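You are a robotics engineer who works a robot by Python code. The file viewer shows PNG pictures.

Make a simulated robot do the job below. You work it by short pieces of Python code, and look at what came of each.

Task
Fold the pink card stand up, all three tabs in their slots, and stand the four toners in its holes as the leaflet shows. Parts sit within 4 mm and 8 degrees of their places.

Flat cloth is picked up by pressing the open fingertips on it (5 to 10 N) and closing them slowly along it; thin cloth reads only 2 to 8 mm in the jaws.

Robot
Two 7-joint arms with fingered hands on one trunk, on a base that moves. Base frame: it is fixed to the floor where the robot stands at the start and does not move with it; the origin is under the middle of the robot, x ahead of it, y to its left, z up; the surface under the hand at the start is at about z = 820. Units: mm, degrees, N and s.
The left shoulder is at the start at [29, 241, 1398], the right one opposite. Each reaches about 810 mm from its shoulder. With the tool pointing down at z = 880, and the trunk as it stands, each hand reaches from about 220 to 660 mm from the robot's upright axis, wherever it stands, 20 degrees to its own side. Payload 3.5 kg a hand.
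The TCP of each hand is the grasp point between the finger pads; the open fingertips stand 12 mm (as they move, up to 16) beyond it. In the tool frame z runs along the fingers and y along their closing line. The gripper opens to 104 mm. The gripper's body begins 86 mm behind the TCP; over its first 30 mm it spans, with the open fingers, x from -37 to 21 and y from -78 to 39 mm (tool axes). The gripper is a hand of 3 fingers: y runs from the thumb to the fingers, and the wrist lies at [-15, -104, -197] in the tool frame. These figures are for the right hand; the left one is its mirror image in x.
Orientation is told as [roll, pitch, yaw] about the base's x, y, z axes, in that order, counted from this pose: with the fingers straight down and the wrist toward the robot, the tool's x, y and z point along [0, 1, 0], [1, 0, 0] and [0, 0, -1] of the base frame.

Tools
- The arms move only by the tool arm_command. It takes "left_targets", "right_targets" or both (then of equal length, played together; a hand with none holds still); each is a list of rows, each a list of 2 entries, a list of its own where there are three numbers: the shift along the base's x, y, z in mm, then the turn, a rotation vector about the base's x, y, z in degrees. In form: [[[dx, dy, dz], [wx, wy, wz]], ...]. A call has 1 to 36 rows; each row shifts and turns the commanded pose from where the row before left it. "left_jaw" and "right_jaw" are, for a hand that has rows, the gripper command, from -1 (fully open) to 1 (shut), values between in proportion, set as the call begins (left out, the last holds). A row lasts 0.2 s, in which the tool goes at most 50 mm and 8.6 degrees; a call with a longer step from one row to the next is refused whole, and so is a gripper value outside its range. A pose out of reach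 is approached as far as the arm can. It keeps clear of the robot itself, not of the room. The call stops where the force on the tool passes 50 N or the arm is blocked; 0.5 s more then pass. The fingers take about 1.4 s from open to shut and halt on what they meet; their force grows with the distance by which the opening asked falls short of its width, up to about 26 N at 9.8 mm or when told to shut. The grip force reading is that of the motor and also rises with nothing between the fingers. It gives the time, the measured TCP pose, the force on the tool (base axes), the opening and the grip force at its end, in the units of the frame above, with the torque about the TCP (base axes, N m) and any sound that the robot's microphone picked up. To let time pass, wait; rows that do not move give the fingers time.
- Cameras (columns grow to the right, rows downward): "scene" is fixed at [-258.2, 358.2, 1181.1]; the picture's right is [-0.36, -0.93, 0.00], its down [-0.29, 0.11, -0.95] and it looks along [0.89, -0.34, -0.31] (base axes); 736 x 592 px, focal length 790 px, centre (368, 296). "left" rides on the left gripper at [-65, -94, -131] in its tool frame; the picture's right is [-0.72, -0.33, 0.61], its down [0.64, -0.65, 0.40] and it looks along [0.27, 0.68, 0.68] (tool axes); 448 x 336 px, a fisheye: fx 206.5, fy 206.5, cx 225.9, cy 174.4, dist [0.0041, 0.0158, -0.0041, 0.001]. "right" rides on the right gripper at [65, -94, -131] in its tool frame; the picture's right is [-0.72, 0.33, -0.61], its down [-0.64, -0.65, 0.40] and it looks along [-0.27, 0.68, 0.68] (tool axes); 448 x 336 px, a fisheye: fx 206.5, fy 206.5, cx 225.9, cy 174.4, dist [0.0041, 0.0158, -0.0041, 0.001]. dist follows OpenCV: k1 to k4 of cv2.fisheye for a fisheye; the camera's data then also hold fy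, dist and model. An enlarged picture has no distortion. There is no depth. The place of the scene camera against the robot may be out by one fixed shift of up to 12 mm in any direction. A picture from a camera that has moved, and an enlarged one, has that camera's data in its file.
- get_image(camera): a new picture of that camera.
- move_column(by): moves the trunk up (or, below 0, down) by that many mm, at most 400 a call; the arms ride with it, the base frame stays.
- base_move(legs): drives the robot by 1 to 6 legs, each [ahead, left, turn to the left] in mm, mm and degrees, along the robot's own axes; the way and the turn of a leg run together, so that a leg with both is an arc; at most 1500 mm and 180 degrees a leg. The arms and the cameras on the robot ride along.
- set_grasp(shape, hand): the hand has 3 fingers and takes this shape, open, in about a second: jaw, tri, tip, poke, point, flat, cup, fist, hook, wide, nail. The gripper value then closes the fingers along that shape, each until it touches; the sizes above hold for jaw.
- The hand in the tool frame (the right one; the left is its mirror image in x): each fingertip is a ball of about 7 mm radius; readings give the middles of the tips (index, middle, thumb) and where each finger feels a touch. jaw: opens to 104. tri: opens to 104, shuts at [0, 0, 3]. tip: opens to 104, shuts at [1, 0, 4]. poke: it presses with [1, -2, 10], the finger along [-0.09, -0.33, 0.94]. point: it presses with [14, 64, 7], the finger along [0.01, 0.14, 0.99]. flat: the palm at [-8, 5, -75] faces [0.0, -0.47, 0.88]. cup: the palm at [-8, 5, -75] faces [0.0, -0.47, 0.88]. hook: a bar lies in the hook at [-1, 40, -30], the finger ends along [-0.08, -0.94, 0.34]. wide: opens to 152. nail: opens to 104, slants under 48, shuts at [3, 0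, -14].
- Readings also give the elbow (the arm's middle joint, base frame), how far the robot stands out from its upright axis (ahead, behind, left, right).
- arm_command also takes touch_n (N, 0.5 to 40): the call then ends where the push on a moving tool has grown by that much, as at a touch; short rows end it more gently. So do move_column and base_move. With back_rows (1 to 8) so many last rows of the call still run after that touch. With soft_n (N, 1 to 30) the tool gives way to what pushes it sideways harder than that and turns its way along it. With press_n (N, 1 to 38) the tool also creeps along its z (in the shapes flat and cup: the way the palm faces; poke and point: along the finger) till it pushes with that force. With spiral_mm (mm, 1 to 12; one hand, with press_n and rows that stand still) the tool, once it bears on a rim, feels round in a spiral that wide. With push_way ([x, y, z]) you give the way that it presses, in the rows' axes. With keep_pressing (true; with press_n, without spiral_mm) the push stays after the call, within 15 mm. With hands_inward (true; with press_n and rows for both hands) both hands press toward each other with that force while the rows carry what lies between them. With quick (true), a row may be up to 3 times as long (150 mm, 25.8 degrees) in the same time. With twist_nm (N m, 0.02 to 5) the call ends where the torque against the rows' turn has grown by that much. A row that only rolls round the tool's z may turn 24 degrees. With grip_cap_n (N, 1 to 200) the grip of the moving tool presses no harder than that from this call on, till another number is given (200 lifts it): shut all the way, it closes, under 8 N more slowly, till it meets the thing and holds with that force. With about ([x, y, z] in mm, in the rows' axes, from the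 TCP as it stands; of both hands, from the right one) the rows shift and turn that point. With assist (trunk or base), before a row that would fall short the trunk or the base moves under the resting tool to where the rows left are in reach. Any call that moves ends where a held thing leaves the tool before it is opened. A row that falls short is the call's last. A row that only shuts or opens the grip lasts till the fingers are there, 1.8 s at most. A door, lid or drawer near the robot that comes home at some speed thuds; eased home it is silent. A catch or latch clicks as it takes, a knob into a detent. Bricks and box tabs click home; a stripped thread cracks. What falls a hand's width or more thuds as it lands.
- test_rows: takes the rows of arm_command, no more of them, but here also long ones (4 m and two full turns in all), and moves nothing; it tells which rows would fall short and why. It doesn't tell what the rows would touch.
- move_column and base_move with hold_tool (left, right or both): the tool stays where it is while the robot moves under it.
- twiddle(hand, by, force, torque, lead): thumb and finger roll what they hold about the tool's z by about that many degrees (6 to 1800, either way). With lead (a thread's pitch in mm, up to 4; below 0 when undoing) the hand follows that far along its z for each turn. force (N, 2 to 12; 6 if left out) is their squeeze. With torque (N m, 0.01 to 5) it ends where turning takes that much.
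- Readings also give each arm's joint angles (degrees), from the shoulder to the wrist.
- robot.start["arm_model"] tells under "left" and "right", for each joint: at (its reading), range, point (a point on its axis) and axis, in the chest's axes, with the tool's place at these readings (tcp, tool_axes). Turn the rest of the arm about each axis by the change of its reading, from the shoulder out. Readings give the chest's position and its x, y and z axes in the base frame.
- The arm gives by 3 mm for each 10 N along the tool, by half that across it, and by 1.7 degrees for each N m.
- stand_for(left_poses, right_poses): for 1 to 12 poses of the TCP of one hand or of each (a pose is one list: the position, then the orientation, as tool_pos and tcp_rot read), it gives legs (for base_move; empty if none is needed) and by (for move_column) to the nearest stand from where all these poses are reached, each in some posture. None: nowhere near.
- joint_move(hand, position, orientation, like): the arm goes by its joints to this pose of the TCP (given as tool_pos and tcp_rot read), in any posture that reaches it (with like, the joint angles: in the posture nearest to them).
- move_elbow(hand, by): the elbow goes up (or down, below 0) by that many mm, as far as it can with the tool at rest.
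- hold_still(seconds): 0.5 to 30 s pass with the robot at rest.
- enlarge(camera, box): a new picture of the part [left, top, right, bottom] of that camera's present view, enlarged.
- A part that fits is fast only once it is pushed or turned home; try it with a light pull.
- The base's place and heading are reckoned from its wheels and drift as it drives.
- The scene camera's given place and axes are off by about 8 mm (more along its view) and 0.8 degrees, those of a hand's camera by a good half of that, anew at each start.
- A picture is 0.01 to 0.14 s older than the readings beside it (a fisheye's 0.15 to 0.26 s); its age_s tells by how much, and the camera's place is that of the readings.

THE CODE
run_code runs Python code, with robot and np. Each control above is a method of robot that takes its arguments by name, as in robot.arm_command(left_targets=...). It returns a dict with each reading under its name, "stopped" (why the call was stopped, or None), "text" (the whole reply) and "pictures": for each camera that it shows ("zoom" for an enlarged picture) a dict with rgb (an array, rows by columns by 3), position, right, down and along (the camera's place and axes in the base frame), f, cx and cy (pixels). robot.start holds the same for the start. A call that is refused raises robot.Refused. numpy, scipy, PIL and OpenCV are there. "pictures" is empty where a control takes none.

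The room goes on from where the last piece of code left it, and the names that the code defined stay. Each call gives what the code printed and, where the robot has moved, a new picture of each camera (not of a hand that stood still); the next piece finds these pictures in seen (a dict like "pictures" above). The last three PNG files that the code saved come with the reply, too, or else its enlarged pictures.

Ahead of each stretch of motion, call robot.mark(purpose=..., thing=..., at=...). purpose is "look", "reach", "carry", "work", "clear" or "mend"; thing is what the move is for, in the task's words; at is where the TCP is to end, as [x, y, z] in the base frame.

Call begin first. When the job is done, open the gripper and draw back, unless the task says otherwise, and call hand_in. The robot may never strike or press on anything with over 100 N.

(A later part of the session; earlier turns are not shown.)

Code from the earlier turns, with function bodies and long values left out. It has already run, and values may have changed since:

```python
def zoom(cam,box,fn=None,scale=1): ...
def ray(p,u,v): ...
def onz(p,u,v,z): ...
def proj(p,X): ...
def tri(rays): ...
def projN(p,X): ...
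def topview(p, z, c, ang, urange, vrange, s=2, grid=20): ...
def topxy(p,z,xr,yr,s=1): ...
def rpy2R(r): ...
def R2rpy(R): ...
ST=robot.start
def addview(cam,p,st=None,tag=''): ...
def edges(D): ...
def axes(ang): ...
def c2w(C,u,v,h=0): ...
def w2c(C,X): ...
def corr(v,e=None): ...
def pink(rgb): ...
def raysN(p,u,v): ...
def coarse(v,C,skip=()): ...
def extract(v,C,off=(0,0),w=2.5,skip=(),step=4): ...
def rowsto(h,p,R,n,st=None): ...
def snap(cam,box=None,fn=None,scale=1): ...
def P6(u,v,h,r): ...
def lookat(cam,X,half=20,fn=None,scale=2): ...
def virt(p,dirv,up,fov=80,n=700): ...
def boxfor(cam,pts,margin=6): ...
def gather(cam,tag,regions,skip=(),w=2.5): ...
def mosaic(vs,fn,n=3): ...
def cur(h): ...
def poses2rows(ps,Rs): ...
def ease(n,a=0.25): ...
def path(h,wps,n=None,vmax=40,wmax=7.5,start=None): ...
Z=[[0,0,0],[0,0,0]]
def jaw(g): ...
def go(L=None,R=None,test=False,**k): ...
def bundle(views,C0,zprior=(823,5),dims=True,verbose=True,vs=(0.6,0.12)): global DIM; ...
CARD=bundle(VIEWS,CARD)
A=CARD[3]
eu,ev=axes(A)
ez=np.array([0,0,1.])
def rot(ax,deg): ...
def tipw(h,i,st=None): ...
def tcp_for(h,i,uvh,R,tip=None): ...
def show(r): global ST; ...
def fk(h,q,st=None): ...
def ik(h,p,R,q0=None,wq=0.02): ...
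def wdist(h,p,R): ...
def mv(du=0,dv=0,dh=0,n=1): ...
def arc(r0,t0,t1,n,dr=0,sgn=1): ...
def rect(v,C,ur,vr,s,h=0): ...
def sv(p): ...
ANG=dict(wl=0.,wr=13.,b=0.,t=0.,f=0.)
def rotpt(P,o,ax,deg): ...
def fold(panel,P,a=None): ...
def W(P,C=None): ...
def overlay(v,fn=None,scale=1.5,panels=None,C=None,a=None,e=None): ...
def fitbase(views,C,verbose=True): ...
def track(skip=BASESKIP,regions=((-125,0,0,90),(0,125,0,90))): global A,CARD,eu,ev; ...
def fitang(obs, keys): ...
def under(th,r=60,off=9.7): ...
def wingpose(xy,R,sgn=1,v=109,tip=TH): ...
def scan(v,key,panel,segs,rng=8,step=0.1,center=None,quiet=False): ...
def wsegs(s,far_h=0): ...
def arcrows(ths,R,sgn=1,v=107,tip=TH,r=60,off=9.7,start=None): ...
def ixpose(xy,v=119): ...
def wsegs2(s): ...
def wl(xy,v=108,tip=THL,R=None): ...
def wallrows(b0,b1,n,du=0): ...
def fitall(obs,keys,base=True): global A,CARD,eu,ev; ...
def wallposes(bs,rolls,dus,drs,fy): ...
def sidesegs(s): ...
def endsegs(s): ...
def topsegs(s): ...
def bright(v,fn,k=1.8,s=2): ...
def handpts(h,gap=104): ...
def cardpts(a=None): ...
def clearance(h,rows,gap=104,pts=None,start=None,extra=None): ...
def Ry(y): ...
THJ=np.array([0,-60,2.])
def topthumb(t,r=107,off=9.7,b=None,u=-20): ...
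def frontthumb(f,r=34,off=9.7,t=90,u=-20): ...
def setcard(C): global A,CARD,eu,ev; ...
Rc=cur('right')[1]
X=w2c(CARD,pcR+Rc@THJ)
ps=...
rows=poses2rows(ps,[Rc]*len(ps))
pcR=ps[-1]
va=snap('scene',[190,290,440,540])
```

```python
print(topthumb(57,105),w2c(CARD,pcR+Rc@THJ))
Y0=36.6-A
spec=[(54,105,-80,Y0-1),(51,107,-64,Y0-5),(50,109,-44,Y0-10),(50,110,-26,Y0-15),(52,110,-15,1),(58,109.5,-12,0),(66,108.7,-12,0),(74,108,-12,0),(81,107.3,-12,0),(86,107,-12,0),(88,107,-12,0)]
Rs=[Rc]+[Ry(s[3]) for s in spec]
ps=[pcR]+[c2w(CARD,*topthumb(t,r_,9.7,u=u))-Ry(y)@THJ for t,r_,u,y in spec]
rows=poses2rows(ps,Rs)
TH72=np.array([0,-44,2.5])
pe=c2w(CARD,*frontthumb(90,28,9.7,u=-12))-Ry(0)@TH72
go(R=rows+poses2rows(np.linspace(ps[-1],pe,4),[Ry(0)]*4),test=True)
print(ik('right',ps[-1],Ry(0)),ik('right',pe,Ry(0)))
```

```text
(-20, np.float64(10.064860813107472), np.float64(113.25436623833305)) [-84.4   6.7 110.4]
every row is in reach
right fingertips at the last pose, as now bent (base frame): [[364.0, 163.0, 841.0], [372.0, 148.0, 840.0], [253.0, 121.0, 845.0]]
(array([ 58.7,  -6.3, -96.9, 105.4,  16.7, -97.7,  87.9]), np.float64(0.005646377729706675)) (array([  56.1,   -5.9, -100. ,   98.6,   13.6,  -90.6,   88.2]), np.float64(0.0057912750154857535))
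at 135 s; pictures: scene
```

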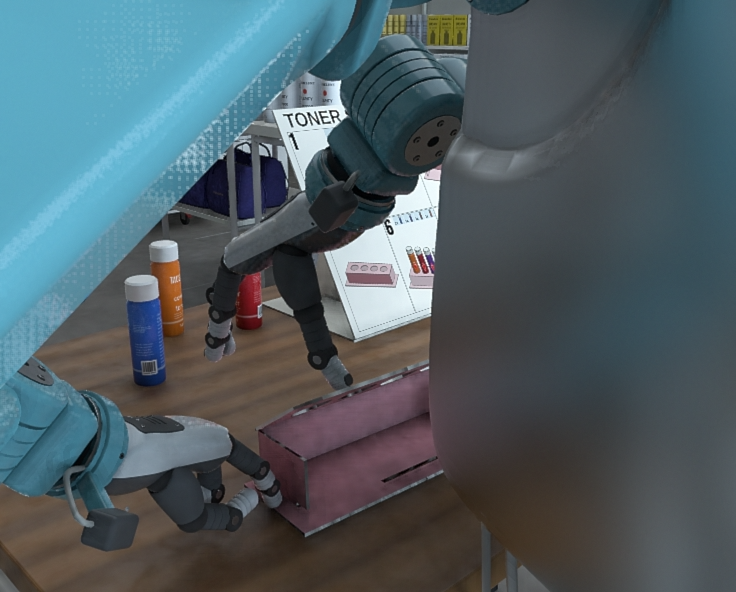

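```python
robot.mark(purpose='work',thing='pink card stand: fold the top over',at=ps[6].tolist())
r=go(R=rows[:6]+[Z]); pcR=ps[6]
ANG.update(t=56,f=3)
va=snap('scene',[220,320,440,545]); overlay(va,'a.png');
vr=snap('right',[90,190,290,336]); overlay(vr,'b.png',2);
```

```text
stopped: None t 137.3
left uvh [-181.3   43.4   -9.4] rot [0.0, -12.6, -53.5] F(uvz) [ 4.  -0.7 20.3] gap 95.9 gf 0.2 | index [-119.8   48.1    4.1] thumb [-152.4   33.5   23.6]
     q [-42.7, 45.3, 13.5, 119.9, 89.7, -41.9, -68.7]
right uvh [-12.   65.  116.3] rot [0.3, 0.2, 18.3] F(uvz) [-0.1  1.5  1. ] gap 100.8 gf 0.0 | index [-17.6 122.  113.2] thumb [-12.2   2.6 118.4]
     q [63.8, -7.8, -90.0, 106.5, 23.0, -101.3, 84.7]
    left_still pressing with : 20
    left_touch : [[-14.1, 62.2, 3.9], None, None]
    right_touch : [None, None, [0.1, -65.8, 5.5]]
at 137 s; pictures: scene, right, a.png, b.png
```

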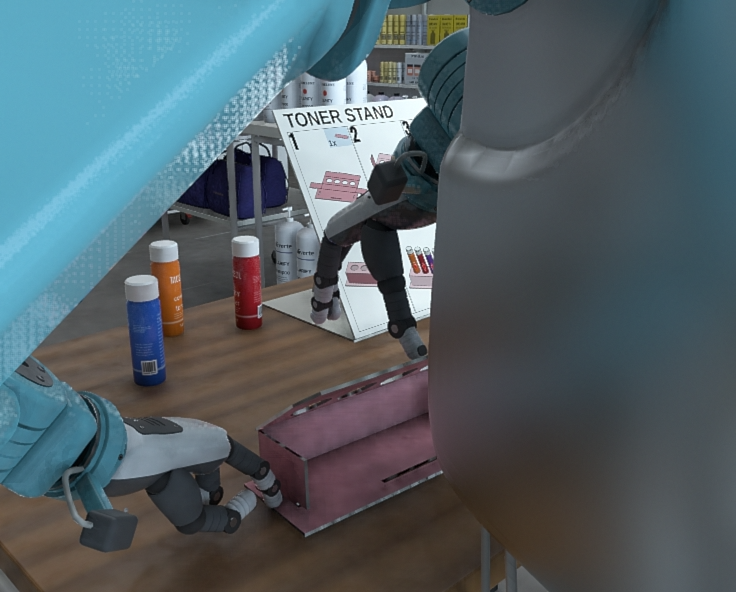

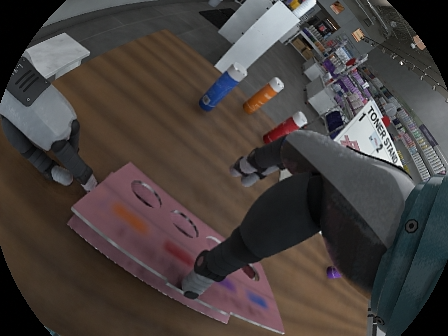

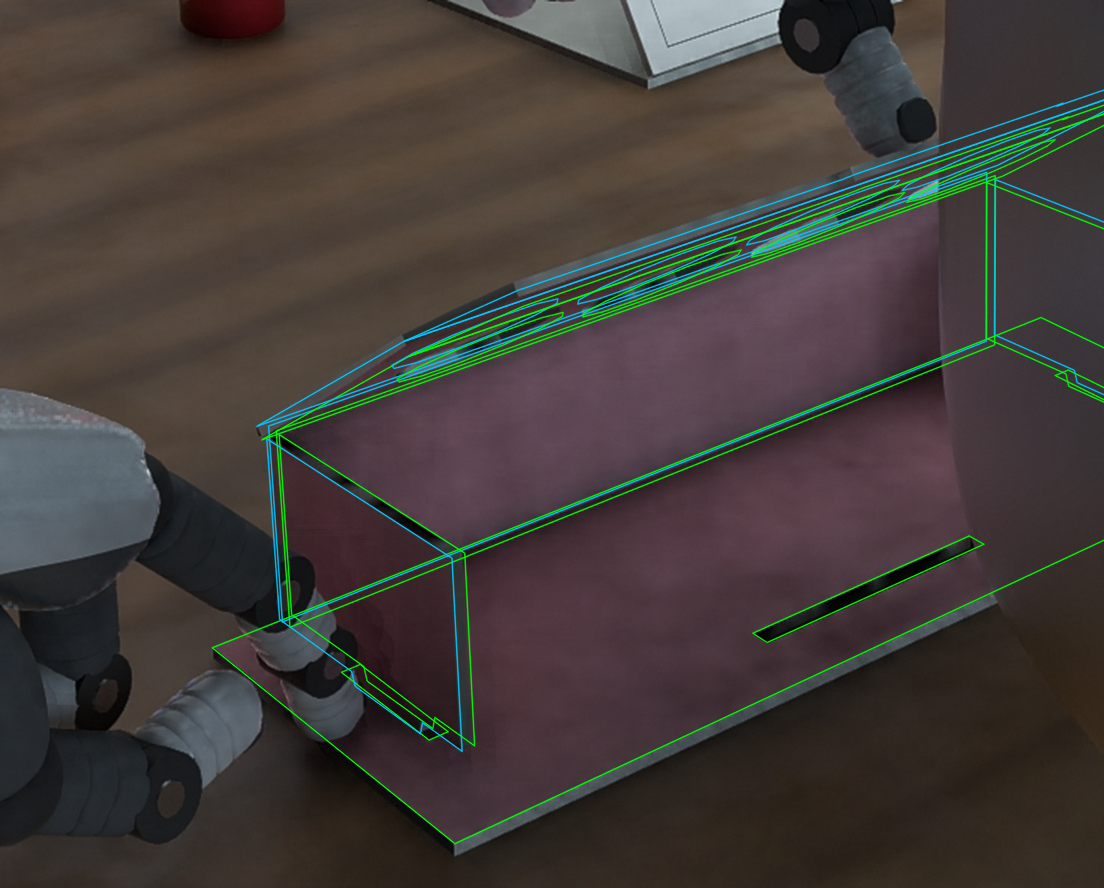

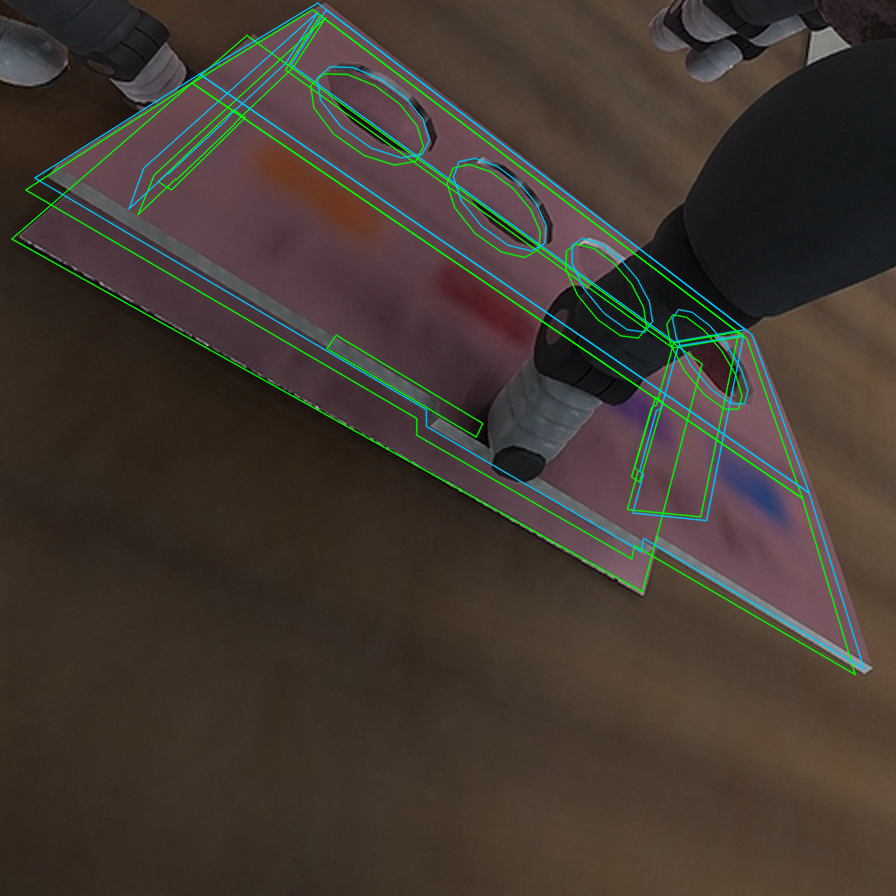

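```python
spec=[(64,108),(71,106.6),(78,105.4),(84,104.5),(88,104),(90,104)]
ps=[pcR]+[c2w(CARD,*topthumb(t,r_,9.7,u=-12))-Ry(0)@THJ for t,r_ in spec]; pcR=ps[-1]
robot.mark(purpose='work',thing='pink card stand: fold the top over',at=pcR.tolist())
r=go(R=poses2rows(ps,[Ry(0)]*len(ps))+[Z]*2)
print(r['right_fingertips'])
ANG.update(t=87,f=5)
va=snap('scene',[220,340,440,545]); overlay(va,'a.png');
```

```text
stopped: None t 139.3
left uvh [-181.4   43.2   -9.5] rot [0.0, -12.5, -53.5] F(uvz) [ 2.9 -2.  19.5] gap 95.9 gf 0.2 | index [-119.8   47.9    3.9] thumb [-152.4   33.3   23.4]
     q [-42.7, 45.3, 13.5, 119.9, 89.7, -41.9, -68.7]
right uvh [-11.3  46.1  59.8] rot [0.3, 0.2, 18.5] F(uvz) [-0.6  0.1  2.4] gap 100.8 gf 0.1 | index [-17.1 103.1  56.7] thumb [-11.1 -18.4  61.7]
     q [53.2, -5.7, -92.9, 104.6, 12.1, -98.1, 82.3]
    left_mean force : [0.38, -3.4, 18.94]
    left_still pressing with : 20
    left_touch : [[-13.5, 62.2, 4.6], None, None]
    right_mean force : [-0.2, 1.15, 1.93]
    right_touch : [None, None, [0.0, -65.1, 5.2]]
[[5.8, 57.0, 3.0], [-11.6, 59.1, 4.0], [-0.3, -64.5, -1.7]]
at 139 s; pictures: scene, right, a.png
```

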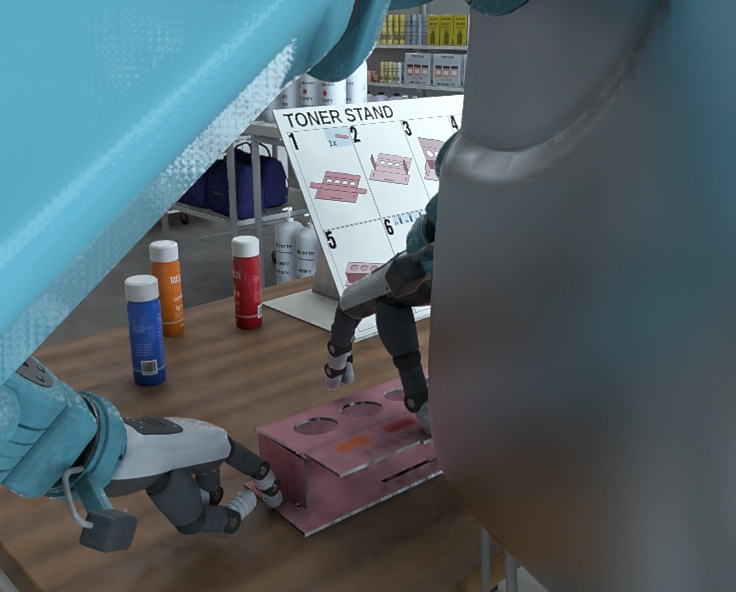

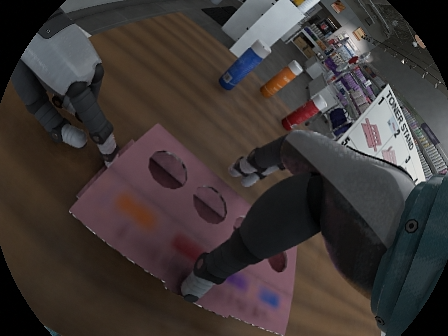

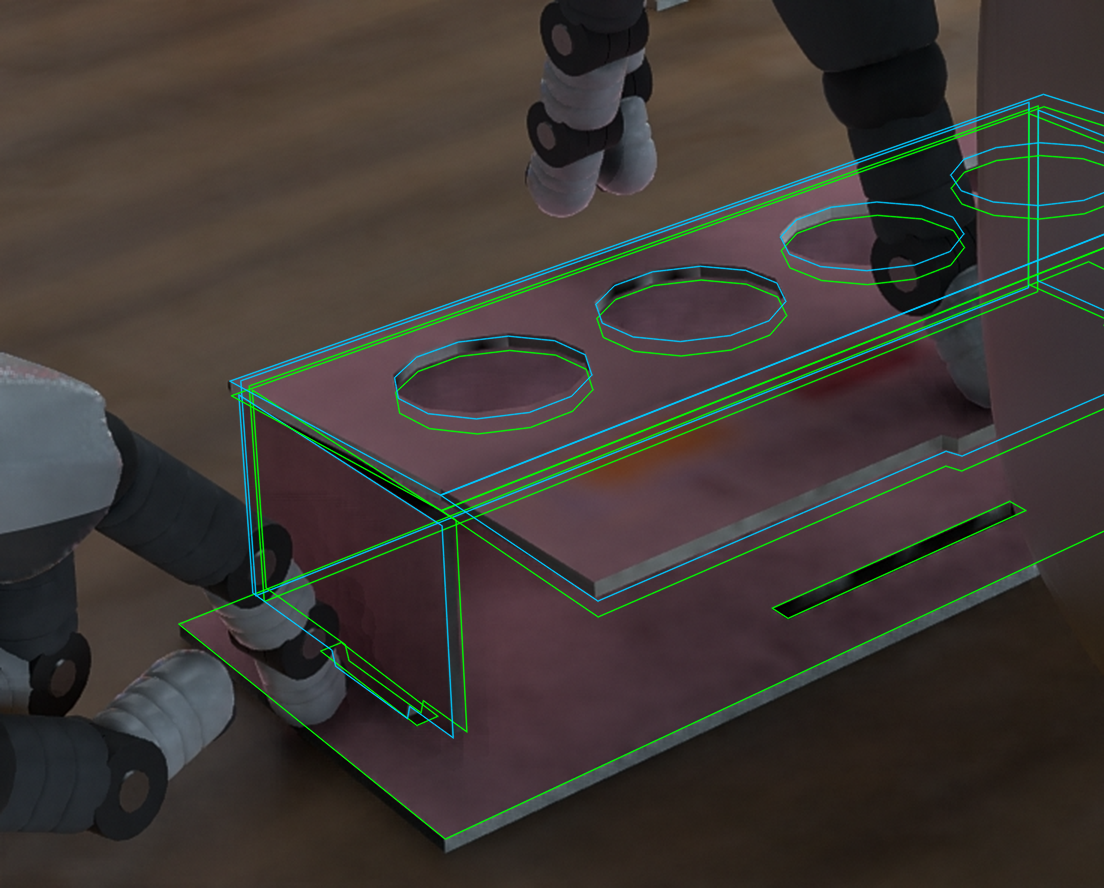

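```python
rows=mv(0,0.5,-20,n=5); pcR=pcR+0.5*ev-20*ez
robot.mark(purpose='work',thing='pink card stand: fold the front wall down',at=pcR.tolist())
r=go(R=rows+[Z]*2,touch_n=14)
print(r['right_fingertips'])
ANG.update(t=90,f=20)
va=snap('scene',[220,340,440,545]); overlay(va,'a.png');
vr=snap('right',[140,230,250,336],'b.png',2)
```

```text
stopped: None t 141.0
left uvh [-181.7   43.3   -9.8] rot [0.0, -12.6, -53.5] F(uvz) [ 2.2 -0.7 18.7] gap 95.9 gf 0.0 | index [-120.1   48.     3.7] thumb [-152.7   33.4   23.2]
     q [-42.6, 45.3, 13.5, 119.7, 89.9, -42.0, -68.9]
right uvh [-12.   46.7  43.1] rot [0.3, 0.6, 18.5] F(uvz) [-0.8  0.6  6.2] gap 100.8 gf 0.2 | index [-17.7 103.7  39.6] thumb [-11.4 -19.3  47.3]
     q [49.1, -5.1, -91.7, 102.2, 8.4, -95.8, 79.5]
    left_mean force : [-0.66, -3.17, 19.05]
    left_still pressing with : 20
    left_touch : [[-13.9, 63.0, 3.8], None, None]
    right_mean force : [-0.14, 0.83, 6.07]
    right_touch : [None, None, [-1.2, -65.2, 4.1]]
[[5.8, 57.0, 3.0], [-11.6, 59.1, 4.0], [-0.7, -66.0, -3.5]]
at 141 s; pictures: scene, right, a.png, b.png
```

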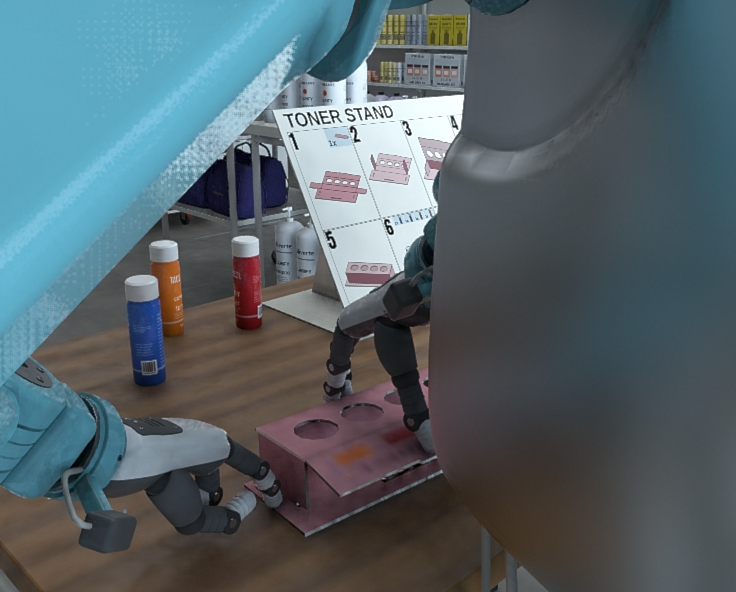

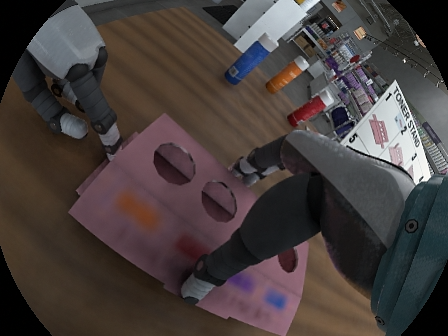

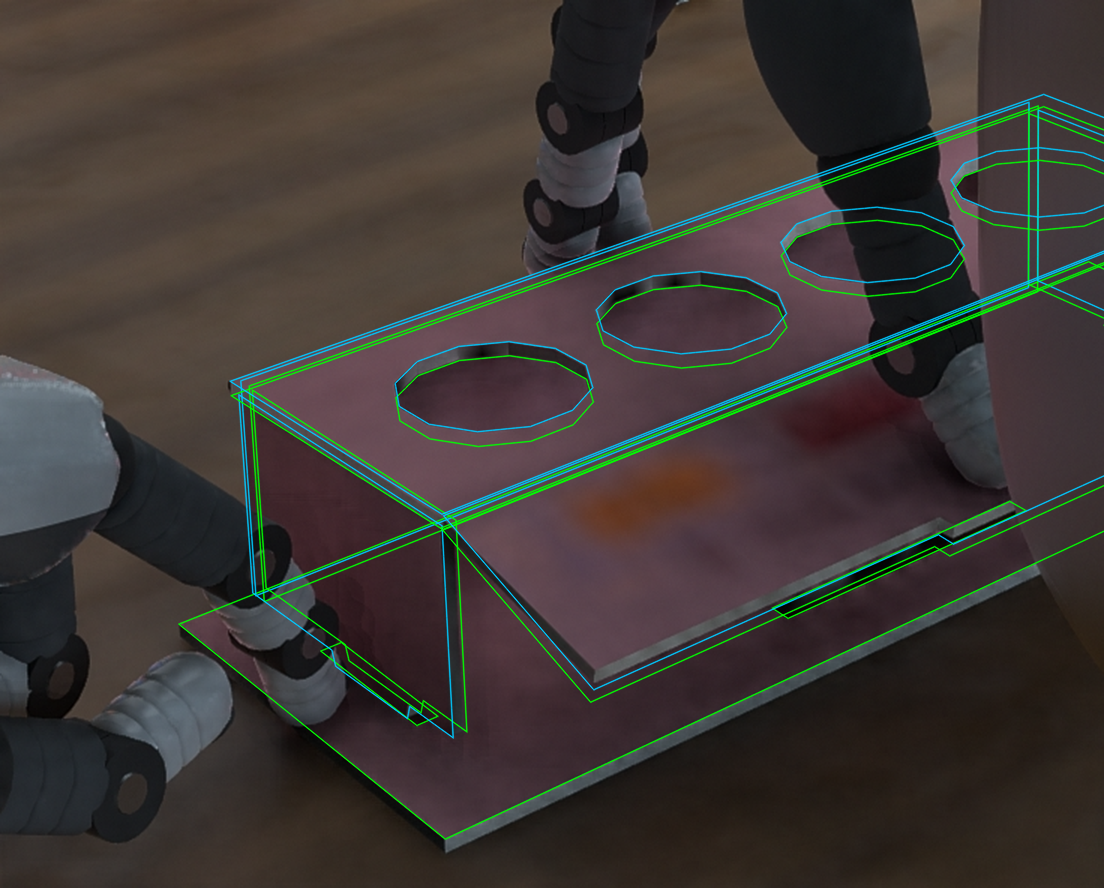

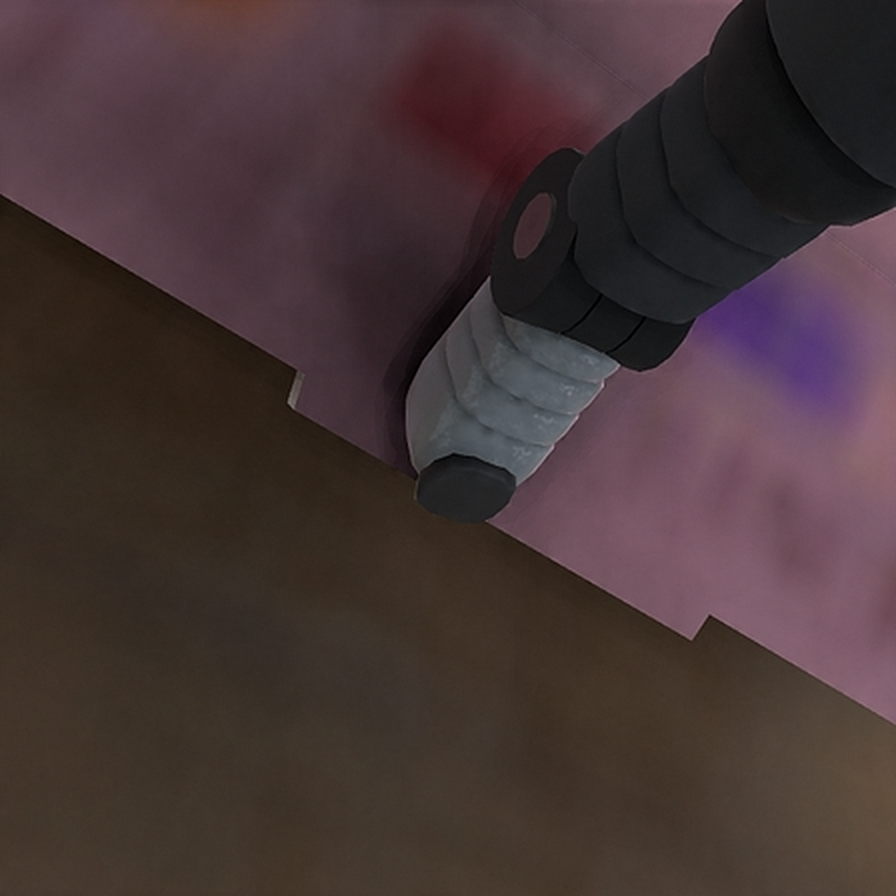

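```python
def fsegs(): return [((-108.5,208,h),(-108.5,248,h)) for h in(0,-3)]+[((-106,249.5,h),(-35,249.5,h)) for h in(0,-3)]
r=go(R=mv(0,-0.5,-9,n=3))
r=go(R=mv(0,0,-5,n=2),right_jaw=jaw(93))
r=go(R=mv(0,3.5,-4,n=2)+[Z]*2,right_jaw=jaw(85))
print(r['right_fingertips'])
va=snap('scene',[220,340,440,545]); scan(va,'f','f',fsegs(),rng=25,center=50,step=0.25); overlay(va,'a.png');
vr=snap('right',[130,200,260,336],'b.png',2)
```

```text
stopped: None t 142.1
left uvh [-181.    43.7  -10.6] rot [0.1, -12.6, -53.5] F(uvz) [ 0.1 -1.  20.1] gap 0.0 gf 0.1 | index [-117.9   49.4    3.5] thumb [-152.    33.7   22.3]
     q [-42.6, 45.3, 13.5, 119.7, 89.9, -42.0, -68.9]
right uvh [-12.1  46.4  34.8] rot [0.6, 0.7, 18.5] F(uvz) [-0.8  0.2  7.7] gap 100.8 gf 0.0 | index [-17.8 103.4  31.2] thumb [-10.8 -20.3  38.8]
     q [48.4, -5.0, -92.3, 101.2, 7.8, -94.6, 79.7]
    left_still pressing with : 20
    left_touch : [[-13.9, 62.1, 4.2], None, None]
    right_touch : [None, None, [-1.6, -64.7, 1.7]]
stopped: None t 143.1
left uvh [-180.9   43.6  -10.5] rot [0.1, -12.6, -53.5] F(uvz) [ 0.7 -1.5 19.9] gap 0.0 gf 0.2 | index [-117.8   49.3    3.6] thumb [-151.9   33.6   22.4]
     q [-42.7, 45.3, 13.5, 119.7, 89.9, -42.0, -68.9]
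right uvh [-13.4  48.2  30.4] rot [0.4, 0.0, 18.3] F(uvz) [-0.4 -0.3  8.7] gap 92.1 gf 14.8 | index [-18.1  97.2  26.2] thumb [-13.   -1.9  26.3]
     q [48.1, -5.0, -92.8, 100.7, 6.7, -94.0, 80.0]
    left_still pressing with : 20
    left_touch : [[-13.6, 61.7, 3.5], None, None]
    right_touch : [[6.1, 42.6, -12.6], [-10.5, 42.3, 5.0], [-1.4, -46.2, 7.0]]
stopped: None t 144.5
left uvh [-180.8   43.4  -10.6] rot [0.1, -12.6, -53.5] F(uvz) [ 1.  -1.3 19.1] gap 95.8 gf 0.1 | index [-117.7   49.     3.5] thumb [-151.8   33.3   22.3]
     q [-42.6, 45.3, 13.5, 119.7, 89.9, -42.0, -68.9]
right uvh [-13.6  49.7  25.4] rot [0.4, 0.3, 18.5] F(uvz) [-0.4 -0.9  7.8] gap 85.9 gf 3.4 | index [-19.8  95.5  19.4] thumb [-12.6  -0.6  22.6]
     q [47.9, -5.0, -92.9, 99.4, 6.7, -92.8, 79.9]
    left_mean force : [-0.01, -2.18, 19.04]
    left_still pressing with : 20
    left_touch : [[-14.4, 62.7, 4.7], None, None]
    right_mean force : [-1.5, -0.34, 7.87]
    right_touch : [[6.8, 40.0, -19.7], None, [-0.9, -46.6, 5.9]]
[[6.2, 45.9, 5.8], [-11.5, 50.0, 4.3], [-1.1, -50.2, 3.1]]
f 63.25 peak/median 2.2
at 145 s; pictures: scene, right, a.png, b.png
```

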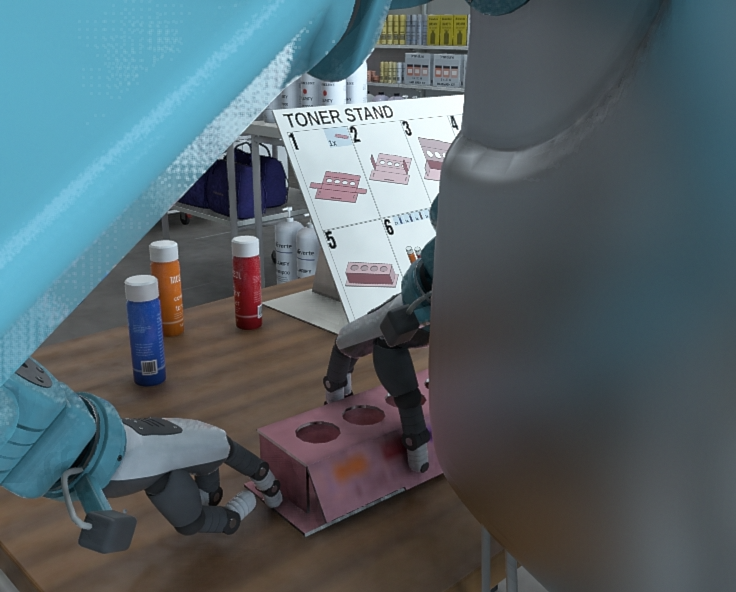

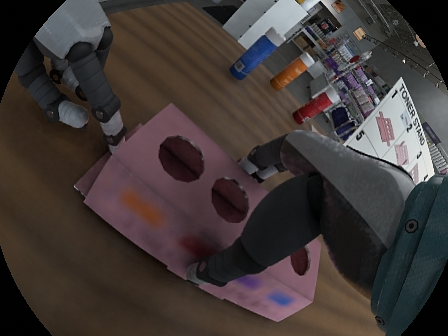

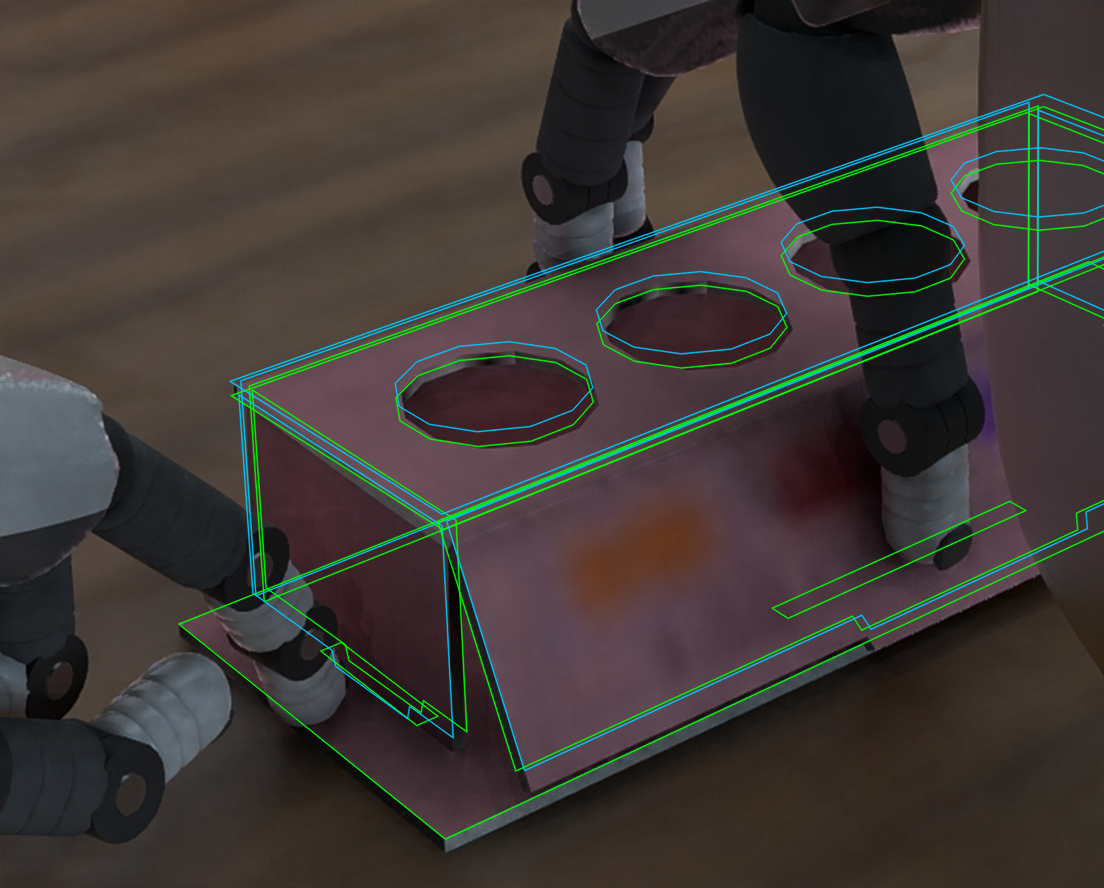

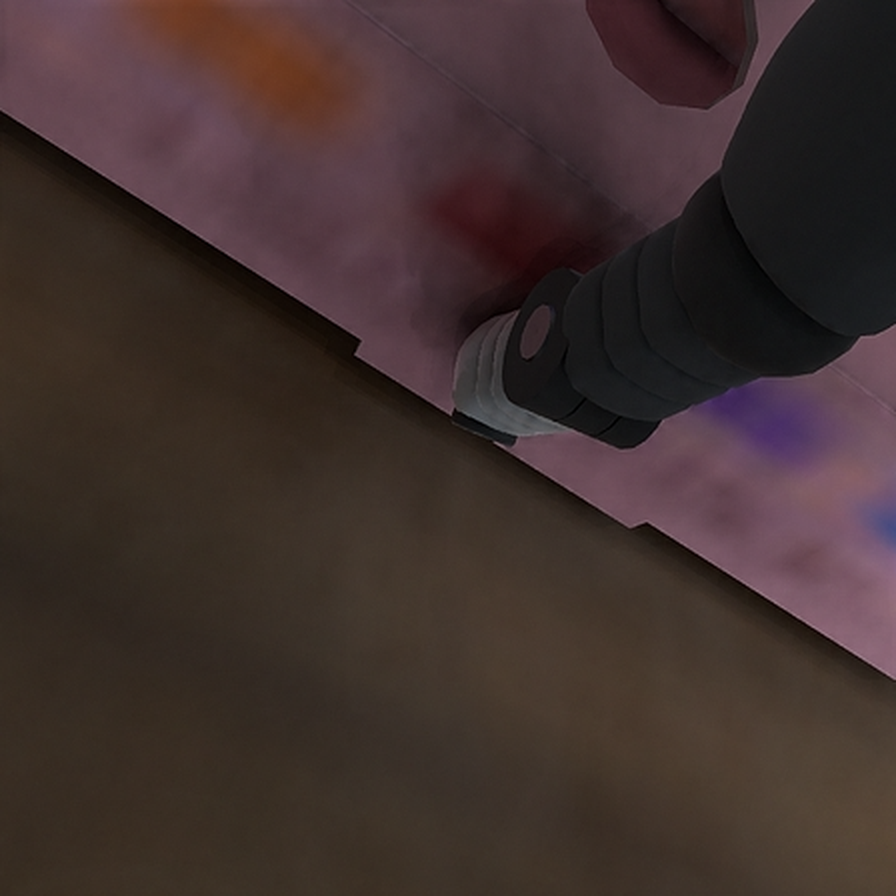

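```python
r=go(R=mv(0,0.5,7,n=3)+[Z]*2)
print(r['right_fingertips'])
va=snap('scene',[240,390,440,545]); overlay(va,'a.png',panels=['base']);
```

```text
stopped: None t 146.1
left uvh [-180.9   43.7  -10.4] rot [0.1, -12.6, -53.5] F(uvz) [ 2.  -1.1 19.2] gap 0.0 gf 0.0 | index [-118.7   48.7    2.1] thumb [-151.9   33.7   22.5]
     q [-42.7, 45.3, 13.6, 119.8, 90.0, -42.0, -68.9]
right uvh [-12.4  50.   29.4] rot [0.3, 0.2, 18.5] F(uvz) [-1.  -1.8 -0.6] gap 89.0 gf 5.3 | index [-17.7  98.1  24.6] thumb [-11.8  -2.7  26.3]
     q [48.1, -5.0, -92.6, 100.0, 6.9, -93.5, 79.5]
    left_mean force : [-0.63, -1.59, 19.63]
    left_still pressing with : 20
    left_touch : [[-14.1, 62.2, 3.7], None, None]
    right_mean force : [-1.99, -0.06, -0.91]
    right_touch : [[7.3, 40.7, -15.7], None, [-0.9, -47.7, 5.8]]
[[5.3, 48.1, 4.7], [-10.8, 51.3, 4.0], [-0.7, -52.7, 3.3]]
at 146 s; pictures: scene, right, a.png
```

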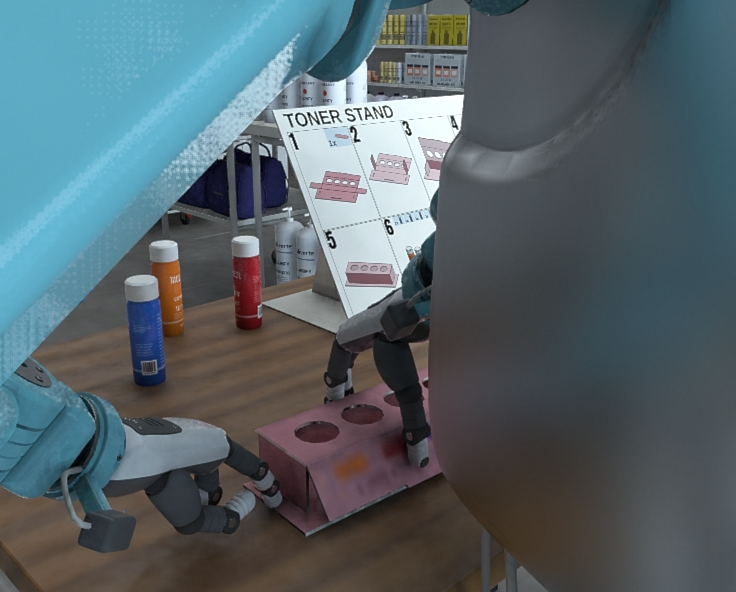

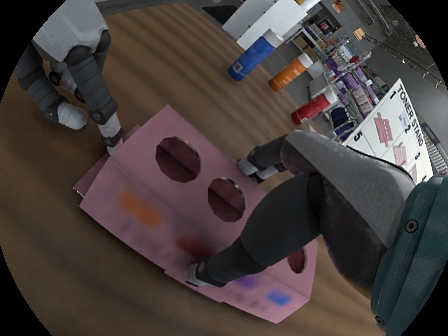

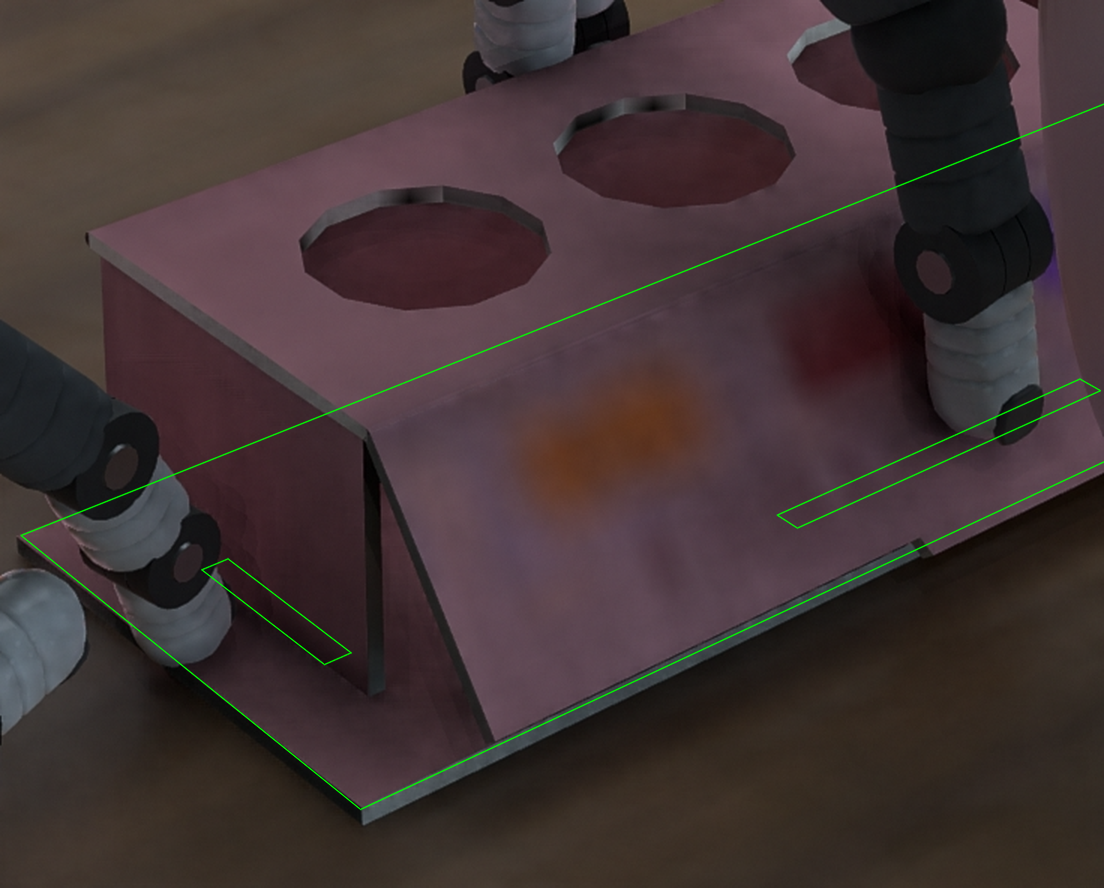

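```python
fitall([(va,1.5,'base',(-123.5,0,0),(362,811)),(va,1.5,'base',(-123.5,88.3,0),(18,540)),(va,1.5,'wl',(-173.5,90.1,-3),(370,697)),(va,1.5,'t',(-108.5,134.5,-3),(90,233)),
(va,1.5,'t',(-108.5,204.5,-3),(368,428)),(va,1.5,'f',(-108.5,249.5,-3),(495,740)),(va,1.5,'f',(-29.8,249.5,-3),(919,538)),(va,1.5,'f',(-28.8,252.6,-3),(931,555)),(va,1.5,'t',(-72.2+18.9*np.cos(np.radians(255)),169.85+18.9*np.sin(np.radians(255)),-3),(400,188))],['b','t','f','wl'])
overlay(va,'a.png')
print('tab corner',fold('f',[(0,252.6,0),(0,252.6,-3)]),'hinge f',fold('t',[(0,204.5,-1.5)]))
vb_=snap('scene',[262,470,335,525]); bright(vb_,'b.png',1.8,1.5)
vc=snap('left',[190,70,280,160]); bright(vc,'c.png',1.5)
```

```text
[263.47, 108.0, 823.08, 17.74] {'wl': 88.48, 'wr': 90.3, 'b': 90.76, 't': 88.62, 'f': 58.28} res px [  4.1  -4.2  15.9  -9.7   2.6   6.5  18.9  -5.1   7.4 -14.5  -7.    0.2   4.4   5.3   4.7   6.3 -52.   19.3]
tab corner [[ 0.  -6.8  4. ]
 [ 0.  -9.3  5.6]] hinge f [[ 0.  17.7 45.5]]
at 146 s; pictures: a.png, b.png, c.png
```

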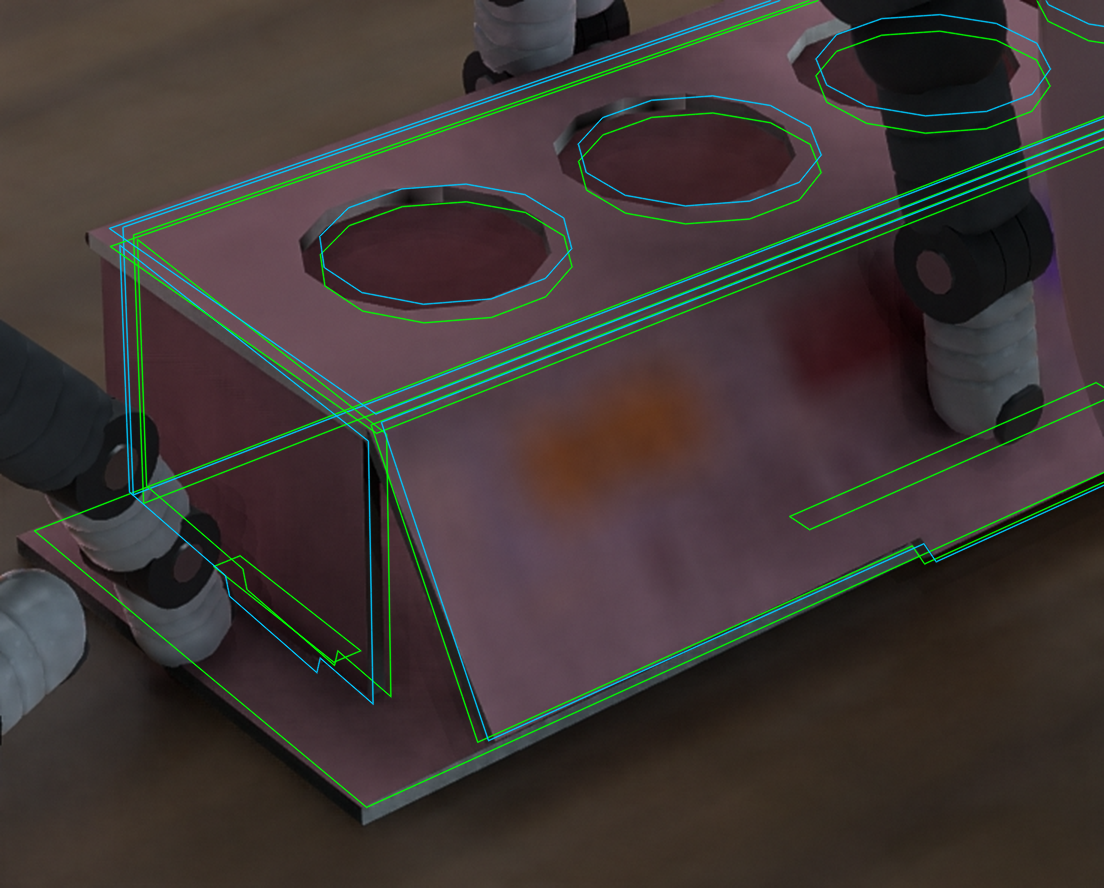

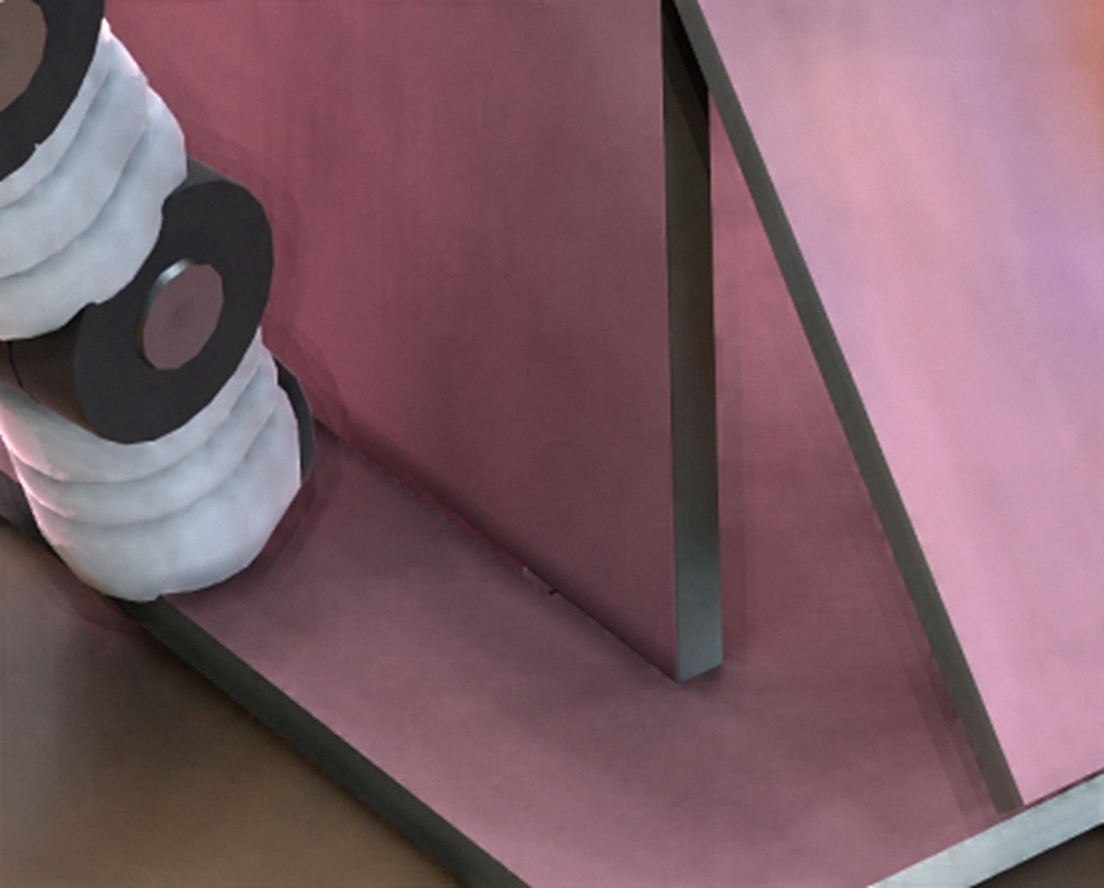

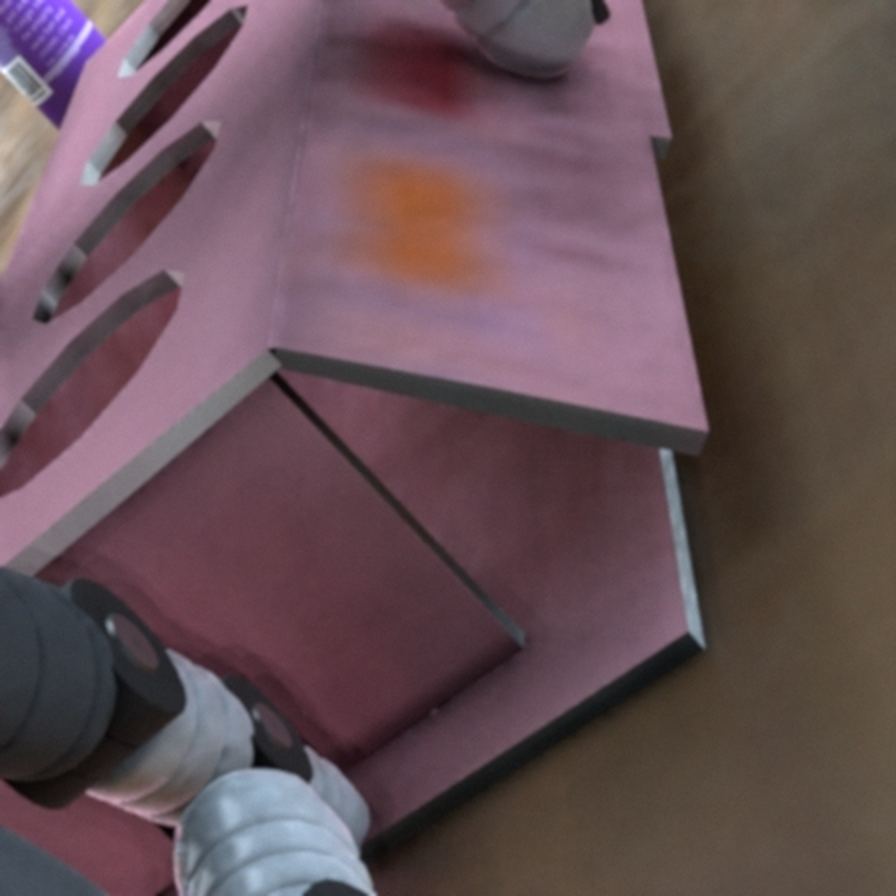

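```python
setcard([265.06,109.47,823.08,18.6]); ANG.update(b=90,t=90,f=58,wl=89.5)
fitall([(va,1.5,'base',(-123.5,0,0),(362,811)),(va,1.5,'base',(-123.5,88.3,0),(18,540)),(va,1.5,'wl',(-173.5,90.1,-3),(370,697)),(va,1.5,'t',(-108.5,134.5,-3),(90,233)),
(va,1.5,'t',(-108.5,204.5,-3),(368,428)),(va,1.5,'f',(-108.5,249.5,-3),(495,740)),(va,1.5,'f',(-29.8,249.5,-3),(919,538)),(va,1.5,'f',(-28.8,252.6,-3),(931,555))],['b','t','f','wl'])
overlay(va,'a.png')
print('tab corner',fold('f',[(0,252.6,0),(0,252.6,-3)]),'hinge f',fold('t',[(0,204.5,-1.5)])); show(ST)
```

```text
[266.44, 109.56, 823.08, 19.49] {'wl': 89.13, 'wr': 90.3, 'b': 89.8, 't': 90.68, 'f': 53.02} res px [ 2.9 -1.1 -1.1 -1.   0.2  0.6 -2.3 -0.3 -1.9 -5.4 -0.4  3.5  0.6  0.8  1.9  1.5]
tab corner [[  0.   -8.9   4.5]
 [  0.  -11.4   6.3]] hinge f [[ 0.  18.5 44.1]]
stopped: None t 146.1
left uvh [-180.6   45.2  -10.4] rot [0.1, -12.6, -53.5] F(uvz) [ 1.9 -1.1 19.2] gap 0.0 gf 0.0 | index [-118.3   49.2    2.1] thumb [-151.8   34.7   22.5]
     q [-42.7, 45.3, 13.6, 119.8, 90.0, -42.0, -68.9]
right uvh [-12.   48.9  29.4] rot [0.3, 0.2, 18.5] F(uvz) [-1.  -1.8 -0.6] gap 89.0 gf 5.3 | index [-16.5  97.   24.6] thumb [-12.3  -3.8  26.3]
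     q [48.1, -5.0, -92.6, 100.0, 6.9, -93.5, 79.5]
    left_mean force : [-0.63, -1.59, 19.63]
    left_still pressing with : 20
    left_touch : [[-14.1, 62.2, 3.7], None, None]
    right_mean force : [-1.99, -0.06, -0.91]
    right_touch : [[7.3, 40.7, -15.7], None, [-0.9, -47.7, 5.8]]
at 146 s; pictures: a.png
```

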